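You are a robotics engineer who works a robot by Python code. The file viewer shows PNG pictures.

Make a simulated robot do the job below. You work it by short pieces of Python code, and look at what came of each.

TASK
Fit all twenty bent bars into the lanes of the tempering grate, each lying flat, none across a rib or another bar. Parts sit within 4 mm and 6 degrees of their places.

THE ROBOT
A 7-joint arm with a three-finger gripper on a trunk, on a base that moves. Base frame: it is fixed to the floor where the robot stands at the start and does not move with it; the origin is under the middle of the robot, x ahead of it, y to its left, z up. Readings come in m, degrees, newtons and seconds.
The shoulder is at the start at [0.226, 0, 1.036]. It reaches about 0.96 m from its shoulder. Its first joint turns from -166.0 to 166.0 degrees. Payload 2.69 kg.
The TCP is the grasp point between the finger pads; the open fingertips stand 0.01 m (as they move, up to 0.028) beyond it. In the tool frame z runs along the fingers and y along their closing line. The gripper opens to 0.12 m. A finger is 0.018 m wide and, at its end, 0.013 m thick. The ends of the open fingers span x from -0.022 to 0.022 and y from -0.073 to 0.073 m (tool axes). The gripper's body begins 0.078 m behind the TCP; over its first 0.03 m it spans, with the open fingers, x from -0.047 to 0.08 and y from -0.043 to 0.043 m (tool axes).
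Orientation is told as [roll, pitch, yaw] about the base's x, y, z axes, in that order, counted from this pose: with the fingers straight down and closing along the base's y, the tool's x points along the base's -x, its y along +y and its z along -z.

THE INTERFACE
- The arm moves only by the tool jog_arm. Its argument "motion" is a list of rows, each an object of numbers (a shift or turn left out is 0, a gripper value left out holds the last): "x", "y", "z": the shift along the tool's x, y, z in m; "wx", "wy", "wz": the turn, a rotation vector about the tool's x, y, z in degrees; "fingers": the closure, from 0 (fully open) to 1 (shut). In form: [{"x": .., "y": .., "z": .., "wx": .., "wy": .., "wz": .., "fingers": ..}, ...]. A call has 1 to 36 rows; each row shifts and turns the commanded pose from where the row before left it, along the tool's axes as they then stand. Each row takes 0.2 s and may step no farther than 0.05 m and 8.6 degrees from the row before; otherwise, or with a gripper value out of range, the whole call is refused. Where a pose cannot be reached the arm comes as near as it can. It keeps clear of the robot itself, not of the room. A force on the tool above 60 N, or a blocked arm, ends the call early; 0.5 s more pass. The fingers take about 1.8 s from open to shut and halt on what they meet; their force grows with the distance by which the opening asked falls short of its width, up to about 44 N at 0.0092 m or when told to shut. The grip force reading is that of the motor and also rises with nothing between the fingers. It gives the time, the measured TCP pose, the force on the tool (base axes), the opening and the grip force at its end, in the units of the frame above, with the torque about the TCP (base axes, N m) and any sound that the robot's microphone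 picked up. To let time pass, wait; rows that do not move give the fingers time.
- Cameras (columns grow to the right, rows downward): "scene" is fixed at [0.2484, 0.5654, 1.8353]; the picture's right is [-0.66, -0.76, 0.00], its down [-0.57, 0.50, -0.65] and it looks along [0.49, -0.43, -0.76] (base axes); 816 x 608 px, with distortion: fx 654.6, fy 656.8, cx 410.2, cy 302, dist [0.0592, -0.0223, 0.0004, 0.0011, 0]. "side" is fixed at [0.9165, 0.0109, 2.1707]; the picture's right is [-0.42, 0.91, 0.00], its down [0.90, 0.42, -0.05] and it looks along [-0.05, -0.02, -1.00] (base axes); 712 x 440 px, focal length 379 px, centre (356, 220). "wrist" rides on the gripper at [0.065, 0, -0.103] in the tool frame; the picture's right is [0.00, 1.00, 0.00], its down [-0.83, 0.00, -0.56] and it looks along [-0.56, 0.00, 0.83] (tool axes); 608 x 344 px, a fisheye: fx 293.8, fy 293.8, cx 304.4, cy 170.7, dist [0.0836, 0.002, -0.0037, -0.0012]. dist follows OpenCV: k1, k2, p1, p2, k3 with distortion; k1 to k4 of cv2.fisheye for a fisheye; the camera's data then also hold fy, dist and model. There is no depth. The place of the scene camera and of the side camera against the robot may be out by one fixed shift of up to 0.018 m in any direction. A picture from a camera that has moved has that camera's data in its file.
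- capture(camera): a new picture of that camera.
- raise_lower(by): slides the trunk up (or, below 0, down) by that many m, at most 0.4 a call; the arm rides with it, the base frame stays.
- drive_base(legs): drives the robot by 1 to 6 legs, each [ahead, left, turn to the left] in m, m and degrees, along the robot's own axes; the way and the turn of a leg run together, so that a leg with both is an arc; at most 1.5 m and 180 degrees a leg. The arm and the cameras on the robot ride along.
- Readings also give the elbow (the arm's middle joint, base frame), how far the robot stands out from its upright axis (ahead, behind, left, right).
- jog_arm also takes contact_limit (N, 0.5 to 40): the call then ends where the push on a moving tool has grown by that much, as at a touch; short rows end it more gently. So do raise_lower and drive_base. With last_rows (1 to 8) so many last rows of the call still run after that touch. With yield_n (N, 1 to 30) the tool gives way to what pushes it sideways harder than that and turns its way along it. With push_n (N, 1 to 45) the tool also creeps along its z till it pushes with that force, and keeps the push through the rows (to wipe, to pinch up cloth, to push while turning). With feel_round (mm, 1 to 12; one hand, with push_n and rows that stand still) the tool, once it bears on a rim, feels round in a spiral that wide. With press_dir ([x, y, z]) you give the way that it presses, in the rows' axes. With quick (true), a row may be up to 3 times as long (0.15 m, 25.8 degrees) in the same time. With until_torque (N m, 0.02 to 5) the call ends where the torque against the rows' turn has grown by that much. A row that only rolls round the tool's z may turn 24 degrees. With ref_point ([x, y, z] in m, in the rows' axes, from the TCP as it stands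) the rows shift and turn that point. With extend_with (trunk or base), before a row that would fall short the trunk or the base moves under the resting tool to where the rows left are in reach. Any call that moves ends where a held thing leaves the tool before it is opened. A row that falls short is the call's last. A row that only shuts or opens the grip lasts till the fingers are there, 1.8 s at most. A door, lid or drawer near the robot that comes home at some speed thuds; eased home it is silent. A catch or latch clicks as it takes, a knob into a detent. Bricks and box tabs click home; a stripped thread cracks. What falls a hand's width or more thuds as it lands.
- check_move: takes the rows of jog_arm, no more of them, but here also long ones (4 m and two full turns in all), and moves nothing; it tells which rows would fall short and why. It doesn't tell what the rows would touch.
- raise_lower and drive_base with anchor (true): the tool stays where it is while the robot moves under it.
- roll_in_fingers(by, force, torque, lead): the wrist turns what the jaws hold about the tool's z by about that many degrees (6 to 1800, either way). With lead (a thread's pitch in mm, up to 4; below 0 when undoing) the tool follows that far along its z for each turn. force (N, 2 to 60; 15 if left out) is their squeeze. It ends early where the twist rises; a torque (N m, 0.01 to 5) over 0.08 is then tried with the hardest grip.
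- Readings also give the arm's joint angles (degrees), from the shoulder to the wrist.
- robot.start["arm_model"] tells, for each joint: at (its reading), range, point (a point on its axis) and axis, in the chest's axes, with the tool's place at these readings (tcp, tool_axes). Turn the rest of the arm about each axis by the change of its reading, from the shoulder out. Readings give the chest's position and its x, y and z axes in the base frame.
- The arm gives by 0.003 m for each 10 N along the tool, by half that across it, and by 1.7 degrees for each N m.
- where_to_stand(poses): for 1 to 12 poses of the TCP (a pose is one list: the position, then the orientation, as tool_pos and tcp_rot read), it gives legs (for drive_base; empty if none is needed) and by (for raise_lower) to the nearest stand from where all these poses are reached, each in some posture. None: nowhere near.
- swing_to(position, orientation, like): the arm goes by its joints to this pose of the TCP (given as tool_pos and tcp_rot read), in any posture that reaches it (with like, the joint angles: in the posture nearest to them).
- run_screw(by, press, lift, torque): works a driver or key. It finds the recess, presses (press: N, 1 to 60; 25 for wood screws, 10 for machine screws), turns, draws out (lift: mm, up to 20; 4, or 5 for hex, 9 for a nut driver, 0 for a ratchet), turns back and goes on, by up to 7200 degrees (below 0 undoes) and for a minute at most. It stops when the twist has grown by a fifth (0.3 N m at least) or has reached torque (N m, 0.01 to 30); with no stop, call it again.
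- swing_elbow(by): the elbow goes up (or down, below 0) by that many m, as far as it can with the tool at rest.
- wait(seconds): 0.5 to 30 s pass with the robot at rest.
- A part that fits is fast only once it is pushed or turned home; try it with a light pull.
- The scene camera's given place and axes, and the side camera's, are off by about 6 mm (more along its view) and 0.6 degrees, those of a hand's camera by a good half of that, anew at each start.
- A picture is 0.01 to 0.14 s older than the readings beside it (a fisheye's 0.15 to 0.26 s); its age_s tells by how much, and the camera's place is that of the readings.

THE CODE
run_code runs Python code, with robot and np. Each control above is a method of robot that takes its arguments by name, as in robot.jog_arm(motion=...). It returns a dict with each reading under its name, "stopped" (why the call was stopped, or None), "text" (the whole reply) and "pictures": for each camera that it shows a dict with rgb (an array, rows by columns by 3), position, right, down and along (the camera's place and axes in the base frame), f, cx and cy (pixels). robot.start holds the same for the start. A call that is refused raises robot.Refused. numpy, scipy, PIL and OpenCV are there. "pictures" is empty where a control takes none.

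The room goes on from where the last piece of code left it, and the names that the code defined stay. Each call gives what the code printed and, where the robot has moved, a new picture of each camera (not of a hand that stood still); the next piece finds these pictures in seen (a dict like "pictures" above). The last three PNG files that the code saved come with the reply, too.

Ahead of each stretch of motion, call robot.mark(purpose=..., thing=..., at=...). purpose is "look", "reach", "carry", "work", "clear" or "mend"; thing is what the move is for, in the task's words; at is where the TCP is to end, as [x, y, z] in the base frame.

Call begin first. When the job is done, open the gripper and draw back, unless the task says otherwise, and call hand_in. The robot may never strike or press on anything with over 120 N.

Request:
begin()

```text
The code runs in /workdir/runs/start0.
time_s: 0.0
tool_pos: [0.5497, 0.2838, 1.0001]
tcp_rot: [-0.2, -0.1, 0.0]
force: [0.0, 0.5, -0.1]
torque: [0.04, -0.04, 0.0]
opening: 0.12
gripper_force: 0.1
joint angles: [11.1, 93.5, -61.8, 109.2, 103.6, -115.2, 102.1]
elbow: [0.5804, -0.0388, 1.0785]
trunk travel left (down, up): [-0.613, 0.0]
robot x, y, heading: [-0.0013, -0.0026, -0.2]
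stands out: [0.645, 0.306, 0.366, 0.306]
chest position: [0.1263, -0.0004, 1.0359]
chest axes: [[1.0, 0.0, 0.0], [0.0, 1.0, 0.0], [0.0, 0.0, 1.0]]
at 0 s; pictures: scene, wrist, side
```

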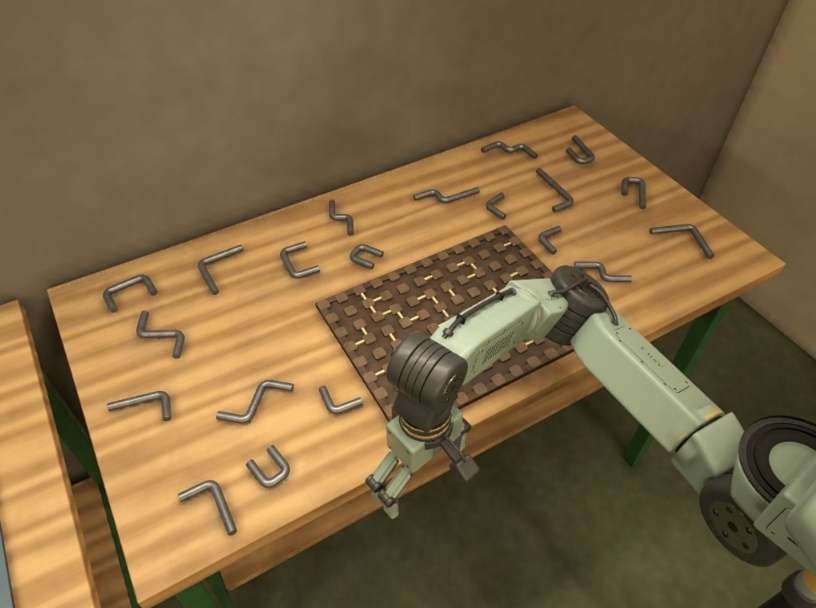

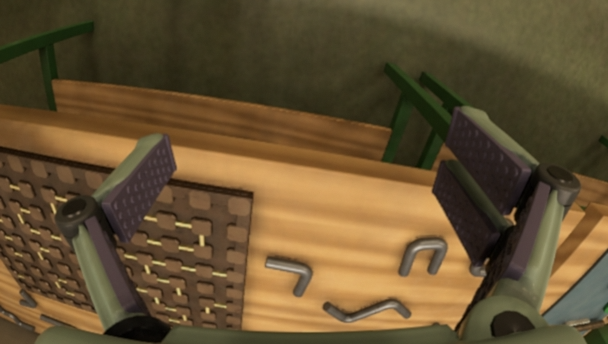

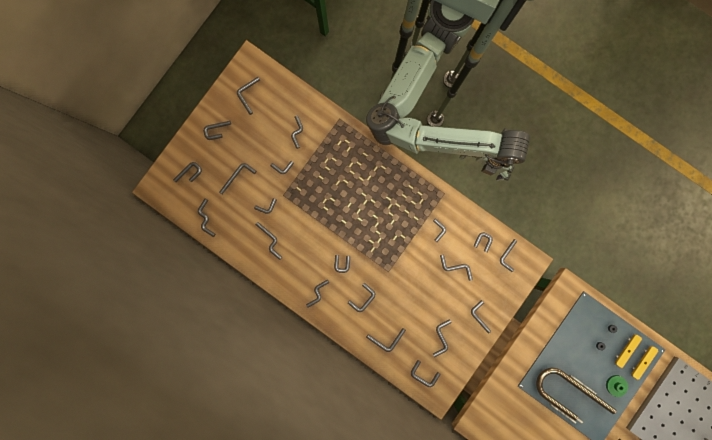

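```python
import numpy as np, cv2, os
from PIL import Image
print(robot.start.keys())
for k,v in robot.start.items():
    if k not in('pictures','text'): print(k,v)
P0=robot.start['pictures']
for c,p in P0.items():
    print(c,{k:(v if k!='rgb' else v.shape) for k,v in p.items()})
print(os.getcwd(), os.listdir('.'))
def up(img,box,s,name):
    x0,y0,x1,y1=box
    im=cv2.resize(img[y0:y1,x0:x1],None,fx=s,fy=s,interpolation=cv2.INTER_CUBIC)
    Image.fromarray(im).save(name)
up(P0['side']['rgb'],(270,105,460,285),6,'a.png')
up(P0['scene']['rgb'],(300,210,580,430),4,'b.png')
up(P0['wrist']['rgb'],(0,130,300,344),4,'c.png')
```

```text
dict_keys(['stopped', 'text', 'time_s', 'tool_pos', 'tcp_rot', 'force', 'torque', 'opening', 'gripper_force', 'joint angles', 'elbow', 'trunk travel left (down, up)', 'robot x, y, heading', 'stands out', 'chest position', 'chest axes', 'pictures', 'arm_model'])
stopped None
time_s 0.0
tool_pos [0.5497, 0.2838, 1.0001]
tcp_rot [-0.2, -0.1, 0.0]
force [0.0, 0.5, -0.1]
torque [0.04, -0.04, 0.0]
opening 0.12
gripper_force 0.1
joint angles [11.1, 93.5, -61.8, 109.2, 103.6, -115.2, 102.1]
elbow [0.5804, -0.0388, 1.0785]
trunk travel left (down, up) [-0.613, 0.0]
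robot x, y, heading [-0.0013, -0.0026, -0.2]
stands out [0.645, 0.306, 0.366, 0.306]
chest position [0.1263, -0.0004, 1.0359]
chest axes [[1.0, 0.0, 0.0], [0.0, 1.0, 0.0], [0.0, 0.0, 1.0]]
arm_model {'at': [11.09, 93.48, -61.81, 109.24, 103.59, -115.17, 102.06], 'range': [[-164.0, 164.0], [-66.0, 124.0], [-147.0, 147.0], [2.0, 147.0], [-164.0, 164.0], [-115.0, 115.0], [-172.0, 172.0]], 'point': [[0.1, 0.0, 0.1], [0.1, 0.0, 0.0], [0.2058, -0.0207, 0.0066], [0.4576, -0.0384, 0.0385], [0.4701, 0.0673, 0.095], [0.4238, 0.2839, 0.1991], [0.4238, 0.2839, 0.1291]], 'axis': [[0.0, 0.0, -1.0], [-0.1923, -0.9813, 0.0], [0.9795, -0.192, 0.0607], [-0.1434, -0.4533, 0.8797], [-0.1893, 0.8851, 0.4252], [0.9779, 0.2091, 0.0], [0.0, 0.0, -1.0]], 'slides': [False, False, False, False, False, False, False], 'tcp': [0.4238, 0.2839, -0.0363], 'tool_axes': [[-1.0, -0.0001, 0.0], [-0.0001, 1.0, 0.0], [0.0, 0.0, -1.0]]}
scene {'position': array([0.2484, 0.5654, 1.8353]), 'right': array([-0.6556, -0.7551,  0.    ]), 'down': array([-0.5725,  0.4971, -0.652 ]), 'along': array([ 0.4924, -0.4274, -0.7582]), 'f': 654.6, 'cx': 410.2, 'cy': 302.0, 'fy': 656.8, 'dist': array([ 0.0592, -0.0223,  0.0004,  0.0011,  0.    ]), 'model': 'radial', 'age_s': 0.111, 'rgb': (608, 816, 3)}
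wrist {'position': array([0.4846, 0.2832, 1.1019]), 'right': array([-4.5e-03,  1.0e+00, -2.0e-04]), 'down': array([0.831 , 0.0039, 0.5562]), 'along': array([ 0.5562,  0.0023, -0.831 ]), 'f': 293.8, 'cx': 304.4, 'cy': 170.7, 'fy': 293.8, 'dist': array([ 0.0836,  0.002 , -0.0037, -0.0012]), 'model': 'fisheye', 'age_s': 0.167, 'rgb': (344, 608, 3)}
side {'position': array([0.9165, 0.0109, 2.1707]), 'right': array([-0.4246,  0.9054,  0.    ]), 'down': array([ 0.9042,  0.4241, -0.0499]), 'along': array([-0.0451, -0.0212, -0.9988]), 'f': 379.0, 'cx': 356.0, 'cy': 220.0, 'age_s': 0.116, 'rgb': (440, 712, 3)}
/workdir/runs/start0 ['now.json', '.link', '.new', '.mark', '.shown', 'printed.txt', 'pics']
at 0 s; pictures: a.png, b.png, c.png
```

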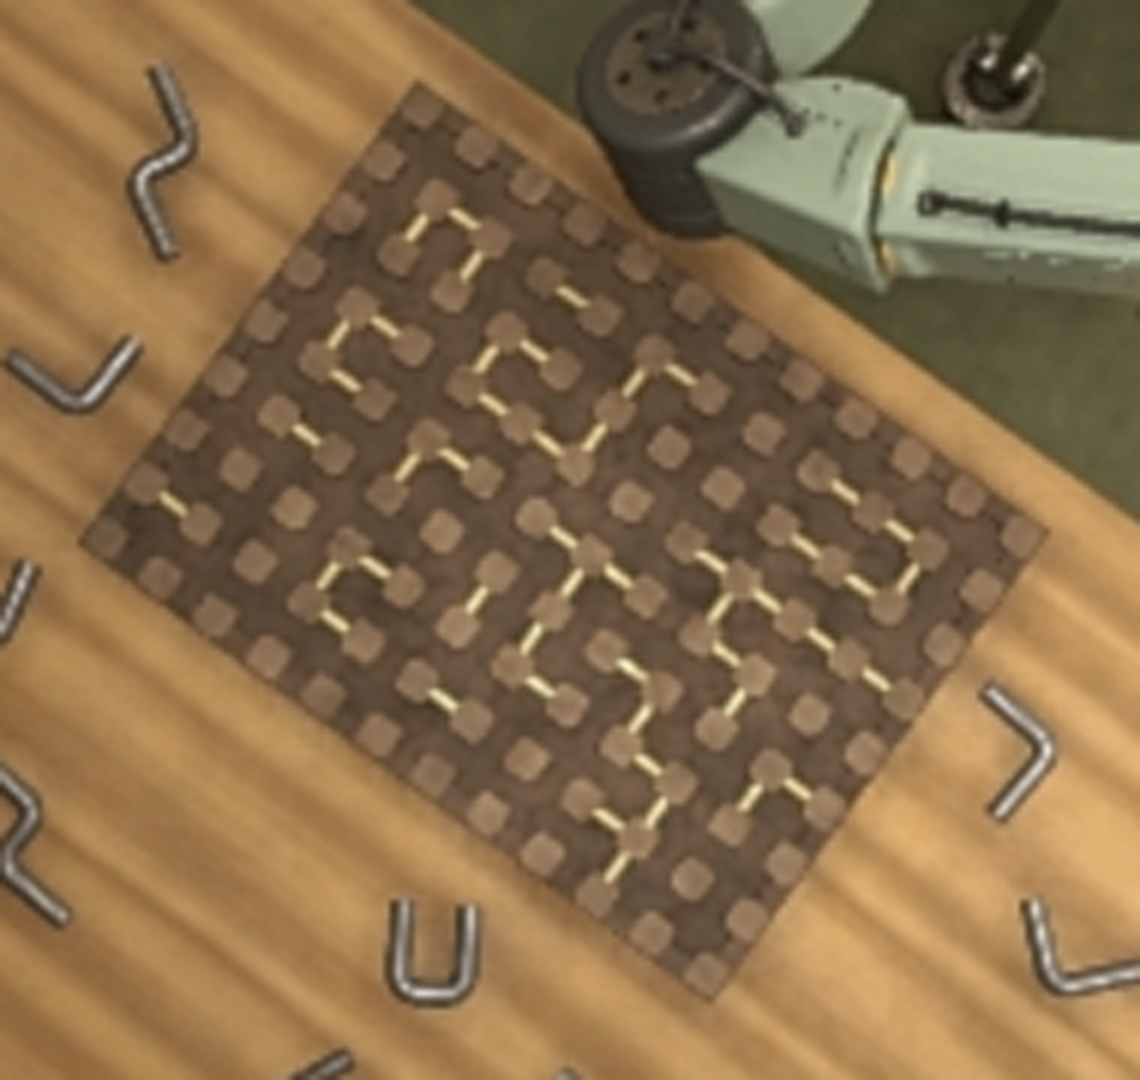

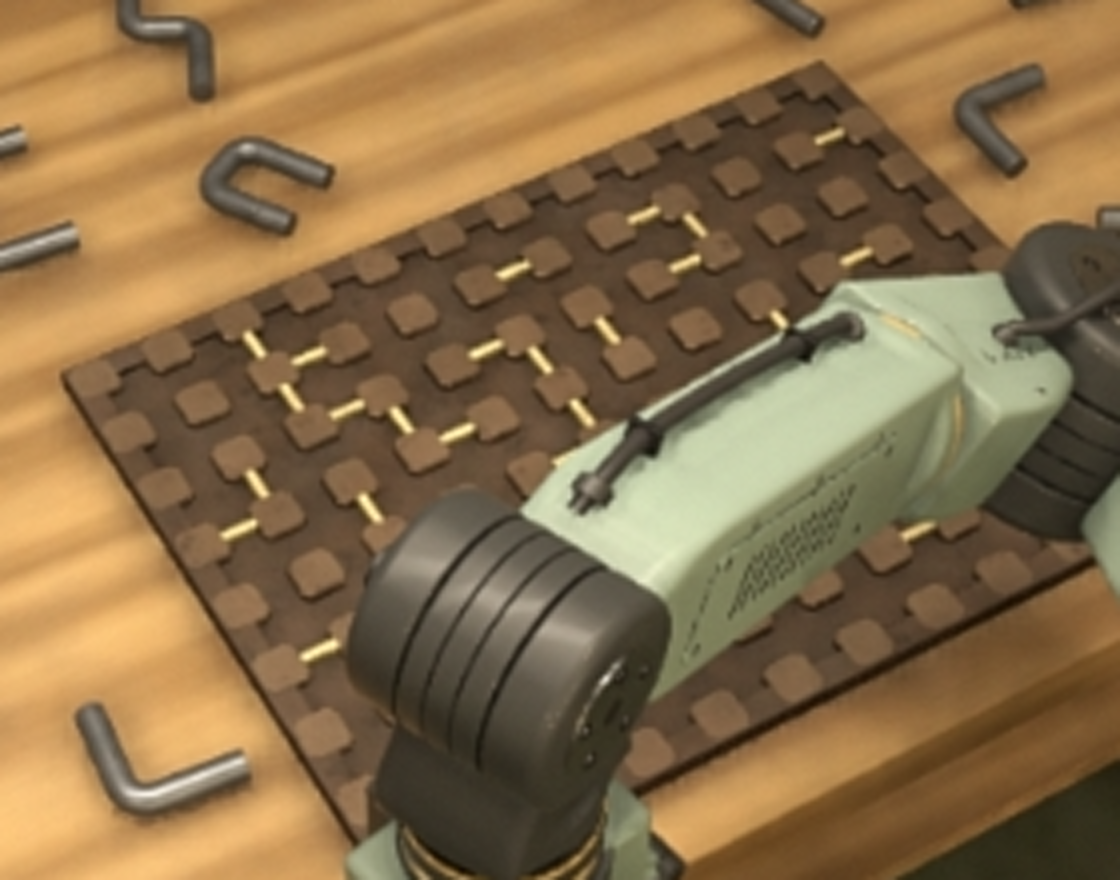

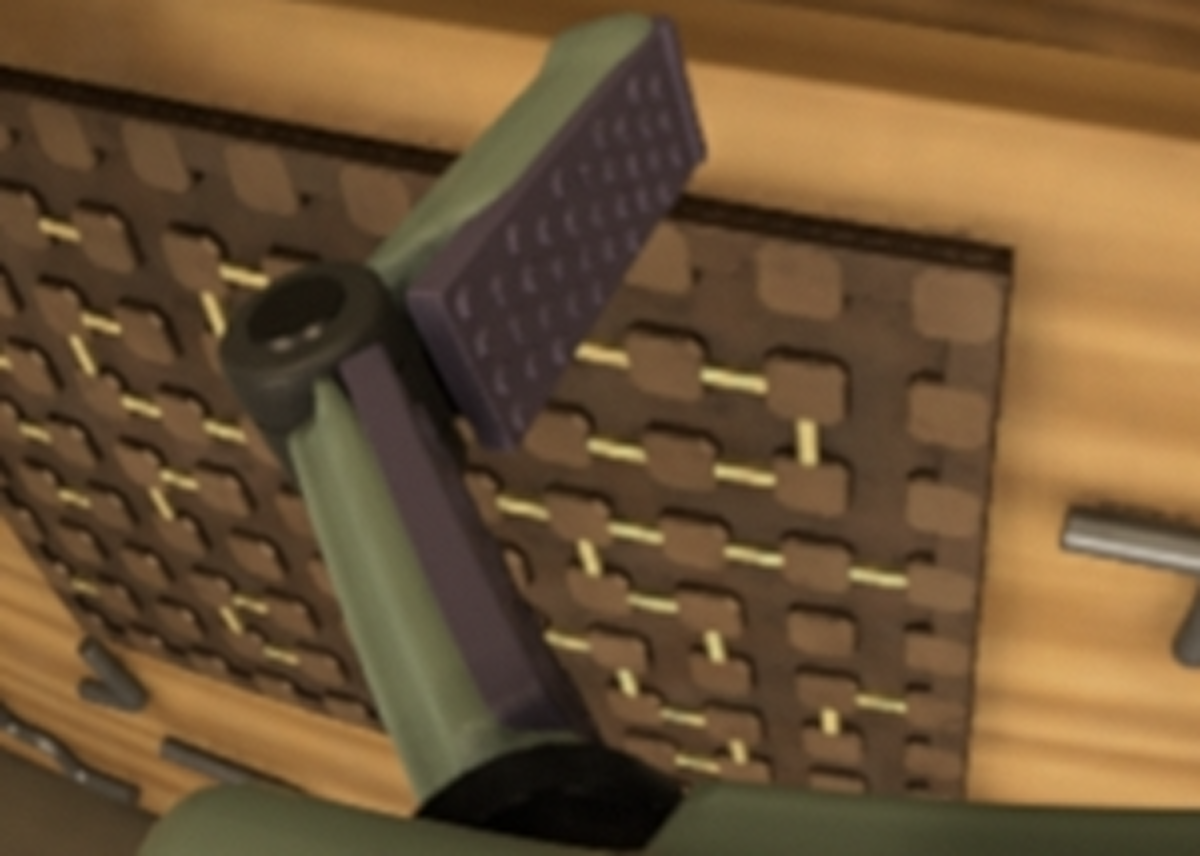

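```python
from scipy.spatial.transform import Rotation as Rot
from scipy.optimize import least_squares
def camR(p): 
    M=np.array([p['right'],p['down'],p['along']],float)
    U,S,Vt=np.linalg.svd(M); return U@Vt
def proj(p,X):
    X=np.asarray(X,float); sh=X.shape[:-1]; X=X.reshape(-1,3)
    c=(X-p['position'])@camR(p).T
    fx=p['f']; fy=p.get('fy',fx); m=p.get('model')
    if m=='fisheye':
        r=np.hypot(c[:,0],c[:,1]); th=np.arctan2(r,c[:,2]); k=p['dist']
        td=th*(1+k[0]*th**2+k[1]*th**4+k[2]*th**6+k[3]*th**8)
        s=td/np.maximum(r,1e-12); x=c[:,0]*s; y=c[:,1]*s
    else:
        x=c[:,0]/c[:,2]; y=c[:,1]/c[:,2]
        if m=='radial':
            k1,k2,p1,p2,k3=p['dist']; r2=x*x+y*y; d=1+k1*r2+k2*r2**2+k3*r2**3
            x,y=x*d+2*p1*x*y+p2*(r2+2*x*x), y*d+p1*(r2+2*y*y)+2*p2*x*y
    return np.stack([fx*x+p['cx'],fy*y+p['cy']],-1).reshape(sh+(2,))
def ray(p,uv):
    uv=np.asarray(uv,float).reshape(-1,2); fx=p['f']; fy=p.get('fy',fx); m=p.get('model')
    x=(uv[:,0]-p['cx'])/fx; y=(uv[:,1]-p['cy'])/fy
    if m=='fisheye':
        td=np.hypot(x,y); th=td.copy(); k=p['dist']
        for _ in range(20):
            f=th*(1+k[0]*th**2+k[1]*th**4+k[2]*th**6+k[3]*th**8)-td
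            df=1+3*k[0]*th**2+5*k[1]*th**4+7*k[2]*th**6+9*k[3]*th**8; th-=f/df
        s=np.sin(th)/np.maximum(td,1e-12); d=np.stack([x*s,y*s,np.cos(th)],-1)
    else:
        if m=='radial':
            k1,k2,p1,p2,k3=p['dist']; x0,y0=x.copy(),y.copy()
            for _ in range(20):
                r2=x*x+y*y; dd=1+k1*r2+k2*r2**2+k3*r2**3
                x,y=(x0-2*p1*x*y-p2*(r2+2*x*x))/dd,(y0-p1*(r2+2*y*y)-2*p2*x*y)/dd
        d=np.stack([x,y,np.ones_like(x)],-1); d/=np.linalg.norm(d,axis=1)[:,None]
    return d@camR(p)
def onz(p,uv,z):
    d=ray(p,uv); t=(z-p['position'][2])/d[:,2]; return p['position']+d*t[:,None]
def tri(obs):
    A=np.zeros((3,3)); b=np.zeros(3)
    for p,uv in obs:
        d=ray(p,uv)[0]; M=np.eye(3)-np.outer(d,d); A+=M; b+=M@p['position']
    X=np.linalg.solve(A,b); return X,[np.round(proj(p,X)-uv,1) for p,uv in obs]
sc,sd,wr=P0['scene'],P0['side'],P0['wrist']
S=lambda x,y:(270+(x+.5)/6-.5,105+(y+.5)/6-.5)
C=lambda x,y:(300+(x+.5)/4-.5,210+(y+.5)/4-.5)
W=lambda x,y:((x+.5)/4-.5,130+(y+.5)/4-.5)
print(tri([(sd,S(710,1000)),(sc,C(63,372))]))
print(tri([(sd,S(78,541)),(sc,C(822,60))]))
print(tri([(sd,S(1048,528)),(wr,W(1010,272))]))
print(tri([(sd,(247,41)),(sc,(785,264))]))
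print(tri([(sd,(133,192)),(sc,(575,106))]))
print(tri([(sd,(443,418)),(sc,(48,290))]))
print(tri([(sd,(552,260)),(sc,(138,602))]))
```

```text
(array([0.97471048, 0.16183142, 0.88795232]), [array([1.4, 2.4]), array([4.9, 0. ])])
(array([ 0.89248228, -0.27300782,  0.88393118]), [array([1. , 2.4]), array([ 4.2, -0.5])])
(array([0.65102039, 0.22547691, 0.89172986]), [array([2.3, 2.3]), array([-11.1,  -3.9])])
(array([ 0.4544574 , -0.62815026,  0.86497988]), [array([0.7, 2.4]), array([ 4.5, -0.9])])
(array([ 1.1017079 , -0.7521229 ,  0.86413182]), [array([0.9, 1.7]), array([ 2.6, -0.6])])
(array([1.33322599, 0.52878903, 0.88847208]), [array([1.5, 2.1]), array([4.5, 0.6])])
(array([0.70218093, 0.65302653, 0.87699394]), [array([1.8, 2.1]), array([ 7. , -0.6])])
at 0 s; pictures: none, as the robot has not moved
```

```python
def ortho(p,org,ang,xr,yr,z,res):
    # picture: columns = -v (right), rows = -u ; u axis at angle ang
    a=np.radians(ang); eu=np.array([np.cos(a),np.sin(a),0]); ev=np.array([-np.sin(a),np.cos(a),0])
    us=np.arange(xr[1],xr[0],-res); vs=np.arange(yr[1],yr[0],-res)
    V,U=np.meshgrid(vs,us)
    X=np.array([org[0],org[1],z])+U[...,None]*eu+V[...,None]*ev
    uv=proj(p,X).astype(np.float32)
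    return cv2.remap(p['rgb'],uv[...,0],uv[...,1],cv2.INTER_CUBIC)
cs=onz(sd,[S(710,1000),S(78,541),S(418,80),S(1048,528)],0.88); print(cs, np.linalg.norm(cs-np.roll(cs,1,0),axis=1))
cen=cs.mean(0); d=cs[0]-cs[1]+cs[3]-cs[2]; ang=np.degrees(np.arctan2(d[1],d[0]))-90; print(cen,ang)
Image.fromarray(ortho(sd,cen,ang,(-.25,.5),(-.72,.72),0.878,0.0008)).save('a.png')
Image.fromarray(ortho(sc,cen,ang,(-.25,.5),(-.72,.72),0.878,0.0008)).save('b.png')
Image.fromarray(ortho(sd,cen,ang,(-.19,.19),(-.25,.25),0.88,0.0004)).save('c.png')
```

```text
[[ 0.96961493  0.15517807  0.88      ]
 [ 0.88651057 -0.28061855  0.88      ]
 [ 0.56291063 -0.21890675  0.88      ]
 [ 0.64487956  0.2170475   0.88      ]] [0.3305766  0.44364968 0.32943173 0.4435933 ]
[ 0.76597892 -0.03182493  0.88      ] -10.722479494953888
at 0 s; pictures: a.png, b.png, c.png
```

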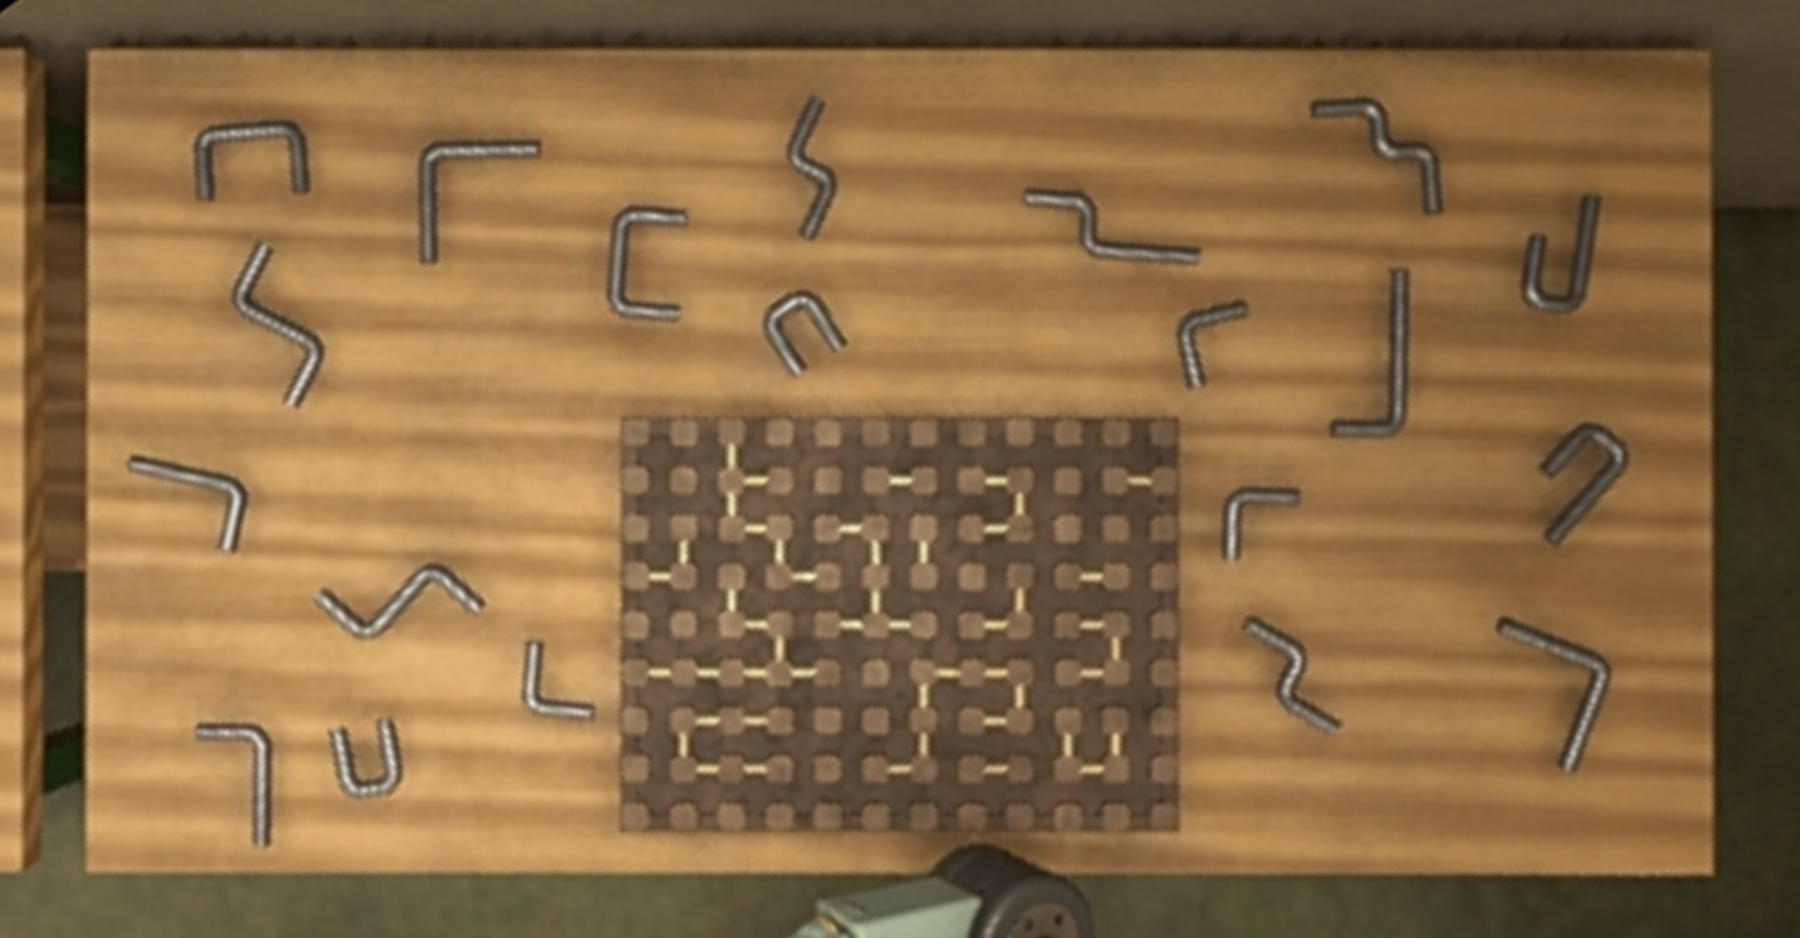

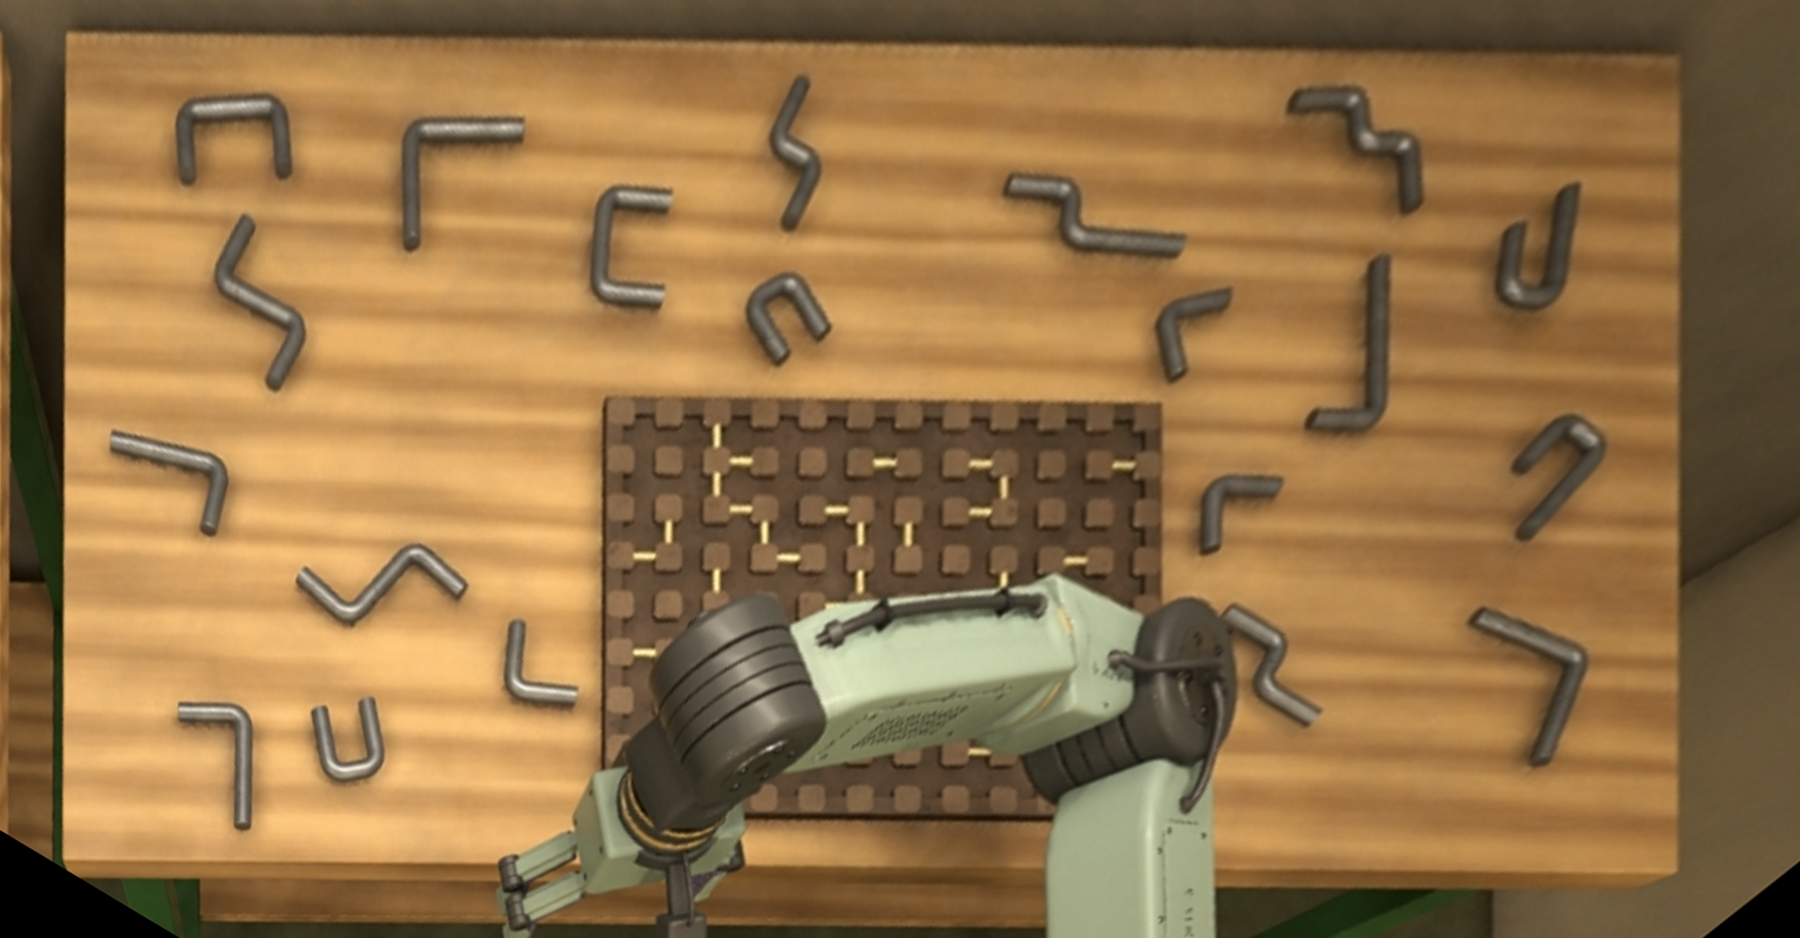

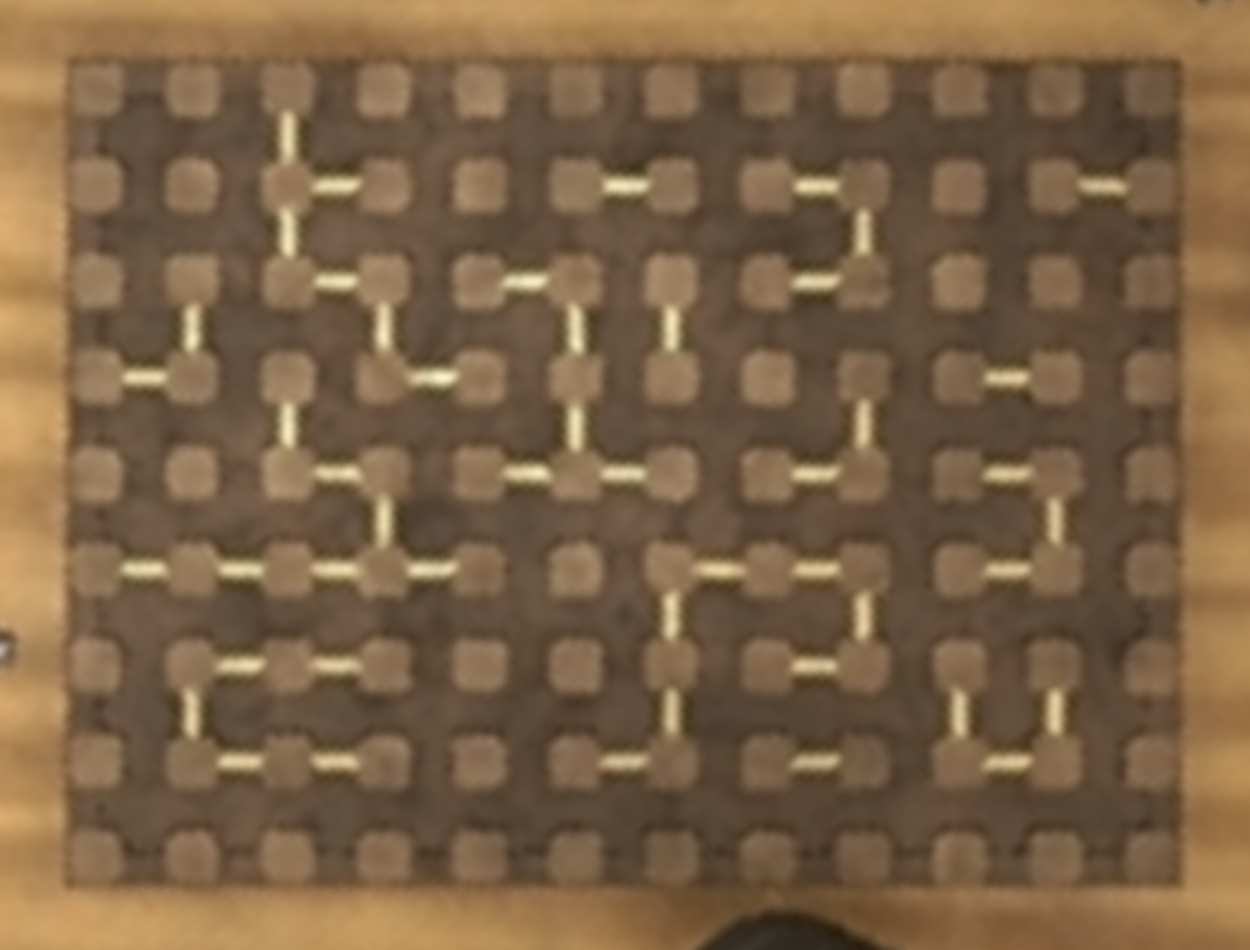

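```python
im=np.array(Image.open('c.png')).astype(float).sum(2)
px=lambda i:97+95.8*i; py=lambda j:90+96.0*j
VR=set();HR=set(); vals=[]
for i in range(1,11):
    for j in range(8):
        v=im[int(py(j+.5))-6:int(py(j+.5))+6,int(px(i))-4:int(px(i))+4].mean(); vals.append(v)
        if v>400: VR.add((i,j))
for i in range(11):
    for j in range(1,8):
        v=im[int(py(j))-4:int(py(j))+4,int(px(i+.5))-6:int(px(i+.5))+6].mean(); vals.append(v)
        if v>400: HR.add((i,j))
vals=np.sort(vals); print(vals[vals<400].max(),vals[vals>400].min())
print(sorted(VR)); print(sorted(HR))
BARS={1:[(205,198),(205,135),(295,129),(302,192)],2:[(428,262),(430,152),(540,149)],3:[(685,218),(622,214),(616,310),(680,314)],
4:[(818,98),(793,158),(835,178),(808,238)],5:[(800,372),(767,317),(808,293),(842,348)],6:[(1025,196),(1090,201),(1088,250),(1198,257)],
7:[(1312,109),(1377,105),(1381,152),(1429,149),(1434,213)],8:[(1538,236),(1528,300),(1577,306),(1592,196)],9:[(1246,308),(1184,322),(1197,386)],
10:[(1400,268),(1398,430),(1332,430)],11:[(1298,496),(1234,496),(1232,560)],12:[(1545,472),(1590,426),(1625,458),(1550,542)],
13:[(1248,623),(1304,654),(1283,697),(1338,728)],14:[(1500,624),(1606,664),(1567,770)],15:[(266,244),(238,300),(322,346),(291,405)],
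16:[(130,462),(242,488),(228,550)],17:[(320,595),(366,636),(432,567),(481,607)],18:[(535,643),(529,708),(593,714)],
19:[(197,732),(261,733),(262,845)],20:[(337,730),(349,794),(397,786),(386,720)]}
SH={}
for b,pts in BARS.items():
    p=np.array(pts,float); d=np.diff(p,axis=0); L=np.linalg.norm(d,axis=1)/48
    L2=L.copy(); L2[0]-=.33; L2[-1]-=.33; n=np.round(L2).astype(int)
    turns=[int(np.sign(d[k,0]*d[k+1,1]-d[k,1]*d[k+1,0])) for k in range(len(d)-1)] # +1 = clockwise seen from above (image coords)
    SH[b]=(list(n),turns); print(b,np.round(L2,2),turns)
DIRS=[(1,0),(0,1),(-1,0),(0,-1)]
def blocked(a,b):
    if a[1]==b[1]: return (max(a[0],b[0]),a[1]) in VR
    return (a[0],max(a[1],b[1])) in HR
def placements(b,flip=1):
    n,t=SH[b]; out=[]
    for i in range(11):
      for j in range(8):
        for d0 in range(4):
            c=[(i,j)]; d=d0; ok=True
            for k,m in enumerate(n):
                for _ in range(m):
                    q=(c[-1][0]+DIRS[d][0],c[-1][1]+DIRS[d][1])
                    if not(0<=q[0]<11 and 0<=q[1]<8) or blocked(c[-1],q): ok=False;break
                    c.append(q)
                if not ok:break
                if k<len(t): d=(d+flip*t[k])%4
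            if ok: out.append(tuple(c))
    return out
def canon(b):
    n,t=SH[b]; return min((tuple(n),tuple(t)),(tuple(n[::-1]),tuple(-x for x in t[::-1])))
types={}
for b in BARS: types.setdefault(canon(b),[]).append(b)
print(types.values())
PL={}
for T,bs in types.items():
    s={min(c,c[::-1]) for c in placements(bs[0])}; PL[T]=list(s)
allp=[(T,c,sum(1<<(x*8+y) for x,y in c)) for T in PL for c in PL[T]]
print(len(allp))
import time
sols=[]; t0=time.time()
def solve(mask,cnt,cand,cur):
    if time.time()-t0>40: return
    if mask==(1<<88)-1: sols.append(list(cur)); return
    cov={}
    for p in cand:
        for c in p[1]: cov.setdefault(c,[]).append(p)
    if len(cov)<88-bin(mask).count('1'): return
    best=min(cov.values(),key=len)
    for p in best:
        cnt[p[0]]-=1; m=mask|p[2]; cur.append(p)
        solve(m,cnt,[q for q in cand if not q[2]&m and cnt[q[0]]>0],cur)
        cur.pop(); cnt[p[0]]+=1
solve(0,{T:len(b) for T,b in types.items()},allp,[])
print(len(sols),time.time()-t0)
for s in sols[:4]:
    print([(types[p[0]],p[1]) for p in s])
```

```text
276.0520833333333 489.0208333333333
[(1, 2), (1, 6), (2, 0), (2, 1), (2, 3), (3, 2), (3, 4), (5, 2), (5, 3), (6, 2), (6, 5), (6, 6), (8, 1), (8, 3), (8, 5), (9, 6), (10, 4), (10, 6)]
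[(0, 3), (0, 5), (1, 5), (1, 6), (1, 7), (2, 1), (2, 2), (2, 4), (2, 5), (2, 6), (2, 7), (3, 3), (3, 5), (4, 2), (4, 4), (5, 1), (5, 4), (5, 7), (6, 5), (7, 1), (7, 2), (7, 4), (7, 5), (7, 6), (7, 7), (9, 3), (9, 4), (9, 5), (9, 7), (10, 1)]
1 [0.98 1.88 0.99] [1, 1]
2 [1.96 1.96] [1]
3 [0.99 2.   1.01] [-1, -1]
4 [1.02 0.97 1.04] [-1, 1]
5 [1.01 0.99 1.02] [1, 1]
6 [1.03 1.02 1.97] [1, -1]
7 [1.03 0.98 1.   1.01] [1, -1, 1]
8 [1.02 1.03 1.98] [-1, -1]
9 [0.99 1.03] [-1]
10 [3.05 1.04] [1]
11 [1. 1.] [-1]
12 [1.01 0.99 2.02] [1, 1]
13 [1.   1.   0.99] [1, -1]
14 [2.03 2.02] [1]
15 [0.97 2.   1.06] [-1, 1]
16 [2.07 0.99] [1]
17 [0.95 1.99 0.99] [-1, 1]
18 [1.03 1.01] [-1]
19 [1. 2.] [1]
20 [1.03 1.01 1.06] [-1, -1]
dict_values([[1, 3], [2, 14], [4], [5, 20], [6], [7], [8], [9, 11, 18], [10], [12], [13], [15, 17], [16], [19]])
745
1 0.6555488109588623
[([15, 17], ((5, 7), (6, 7), (6, 6), (6, 5), (7, 5))), ([5, 20], ((7, 6), (8, 6), (8, 7), (7, 7))), ([9, 11, 18], ((9, 7), (10, 7), (10, 6))), ([16], ((0, 3), (0, 4), (1, 4), (2, 4))), ([5, 20], ((1, 3), (1, 2), (2, 2), (2, 3))), ([8], ((0, 2), (0, 1), (0, 0), (1, 0), (1, 1))), ([12], ((1, 6), (2, 6), (3, 6), (3, 5), (2, 5))), ([1, 3], ((1, 5), (0, 5), (0, 6), (0, 7), (1, 7))), ([19], ((2, 7), (3, 7), (4, 7), (4, 6))), ([9, 11, 18], ((8, 5), (8, 4), (9, 4))), ([13], ((9, 6), (9, 5), (10, 5), (10, 4))), ([6], ((2, 0), (3, 0), (4, 0), (4, 1), (5, 1))), ([7], ((2, 1), (3, 1), (3, 2), (4, 2), (4, 3))), ([10], ((5, 0), (6, 0), (7, 0), (8, 0), (8, 1))), ([1, 3], ((5, 2), (5, 3), (6, 3), (7, 3), (7, 2))), ([2, 14], ((5, 6), (5, 5), (5, 4), (6, 4), (7, 4))), ([9, 11, 18], ((6, 2), (6, 1), (7, 1))), ([2, 14], ((8, 3), (9, 3), (10, 3), (10, 2), (10, 1))), ([4], ((3, 3), (3, 4), (4, 4), (4, 5))), ([15, 17], ((8, 2), (9, 2), (9, 1), (9,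 0), (10, 0)))]
at 0 s; pictures: none, as the robot has not moved
```

```python
SOL=sols[0]
up(P0['side']['rgb'],(280,0,560,190),5,'a.png')
up(P0['scene']['rgb'],(500,250,816,608),3,'b.png')
up(P0['wrist']['rgb'],(0,0,608,344),2.6,'c.png')
print(onz(sd,[(451,78),(437,118),(324,33)],0.03))
```

```text
[[-0.15456948  0.11323644  0.03      ]
 [ 0.09256454  0.1372724   0.03      ]
 [-0.08434495 -0.66348002  0.03      ]]
at 0 s; pictures: a.png, b.png, c.png
```

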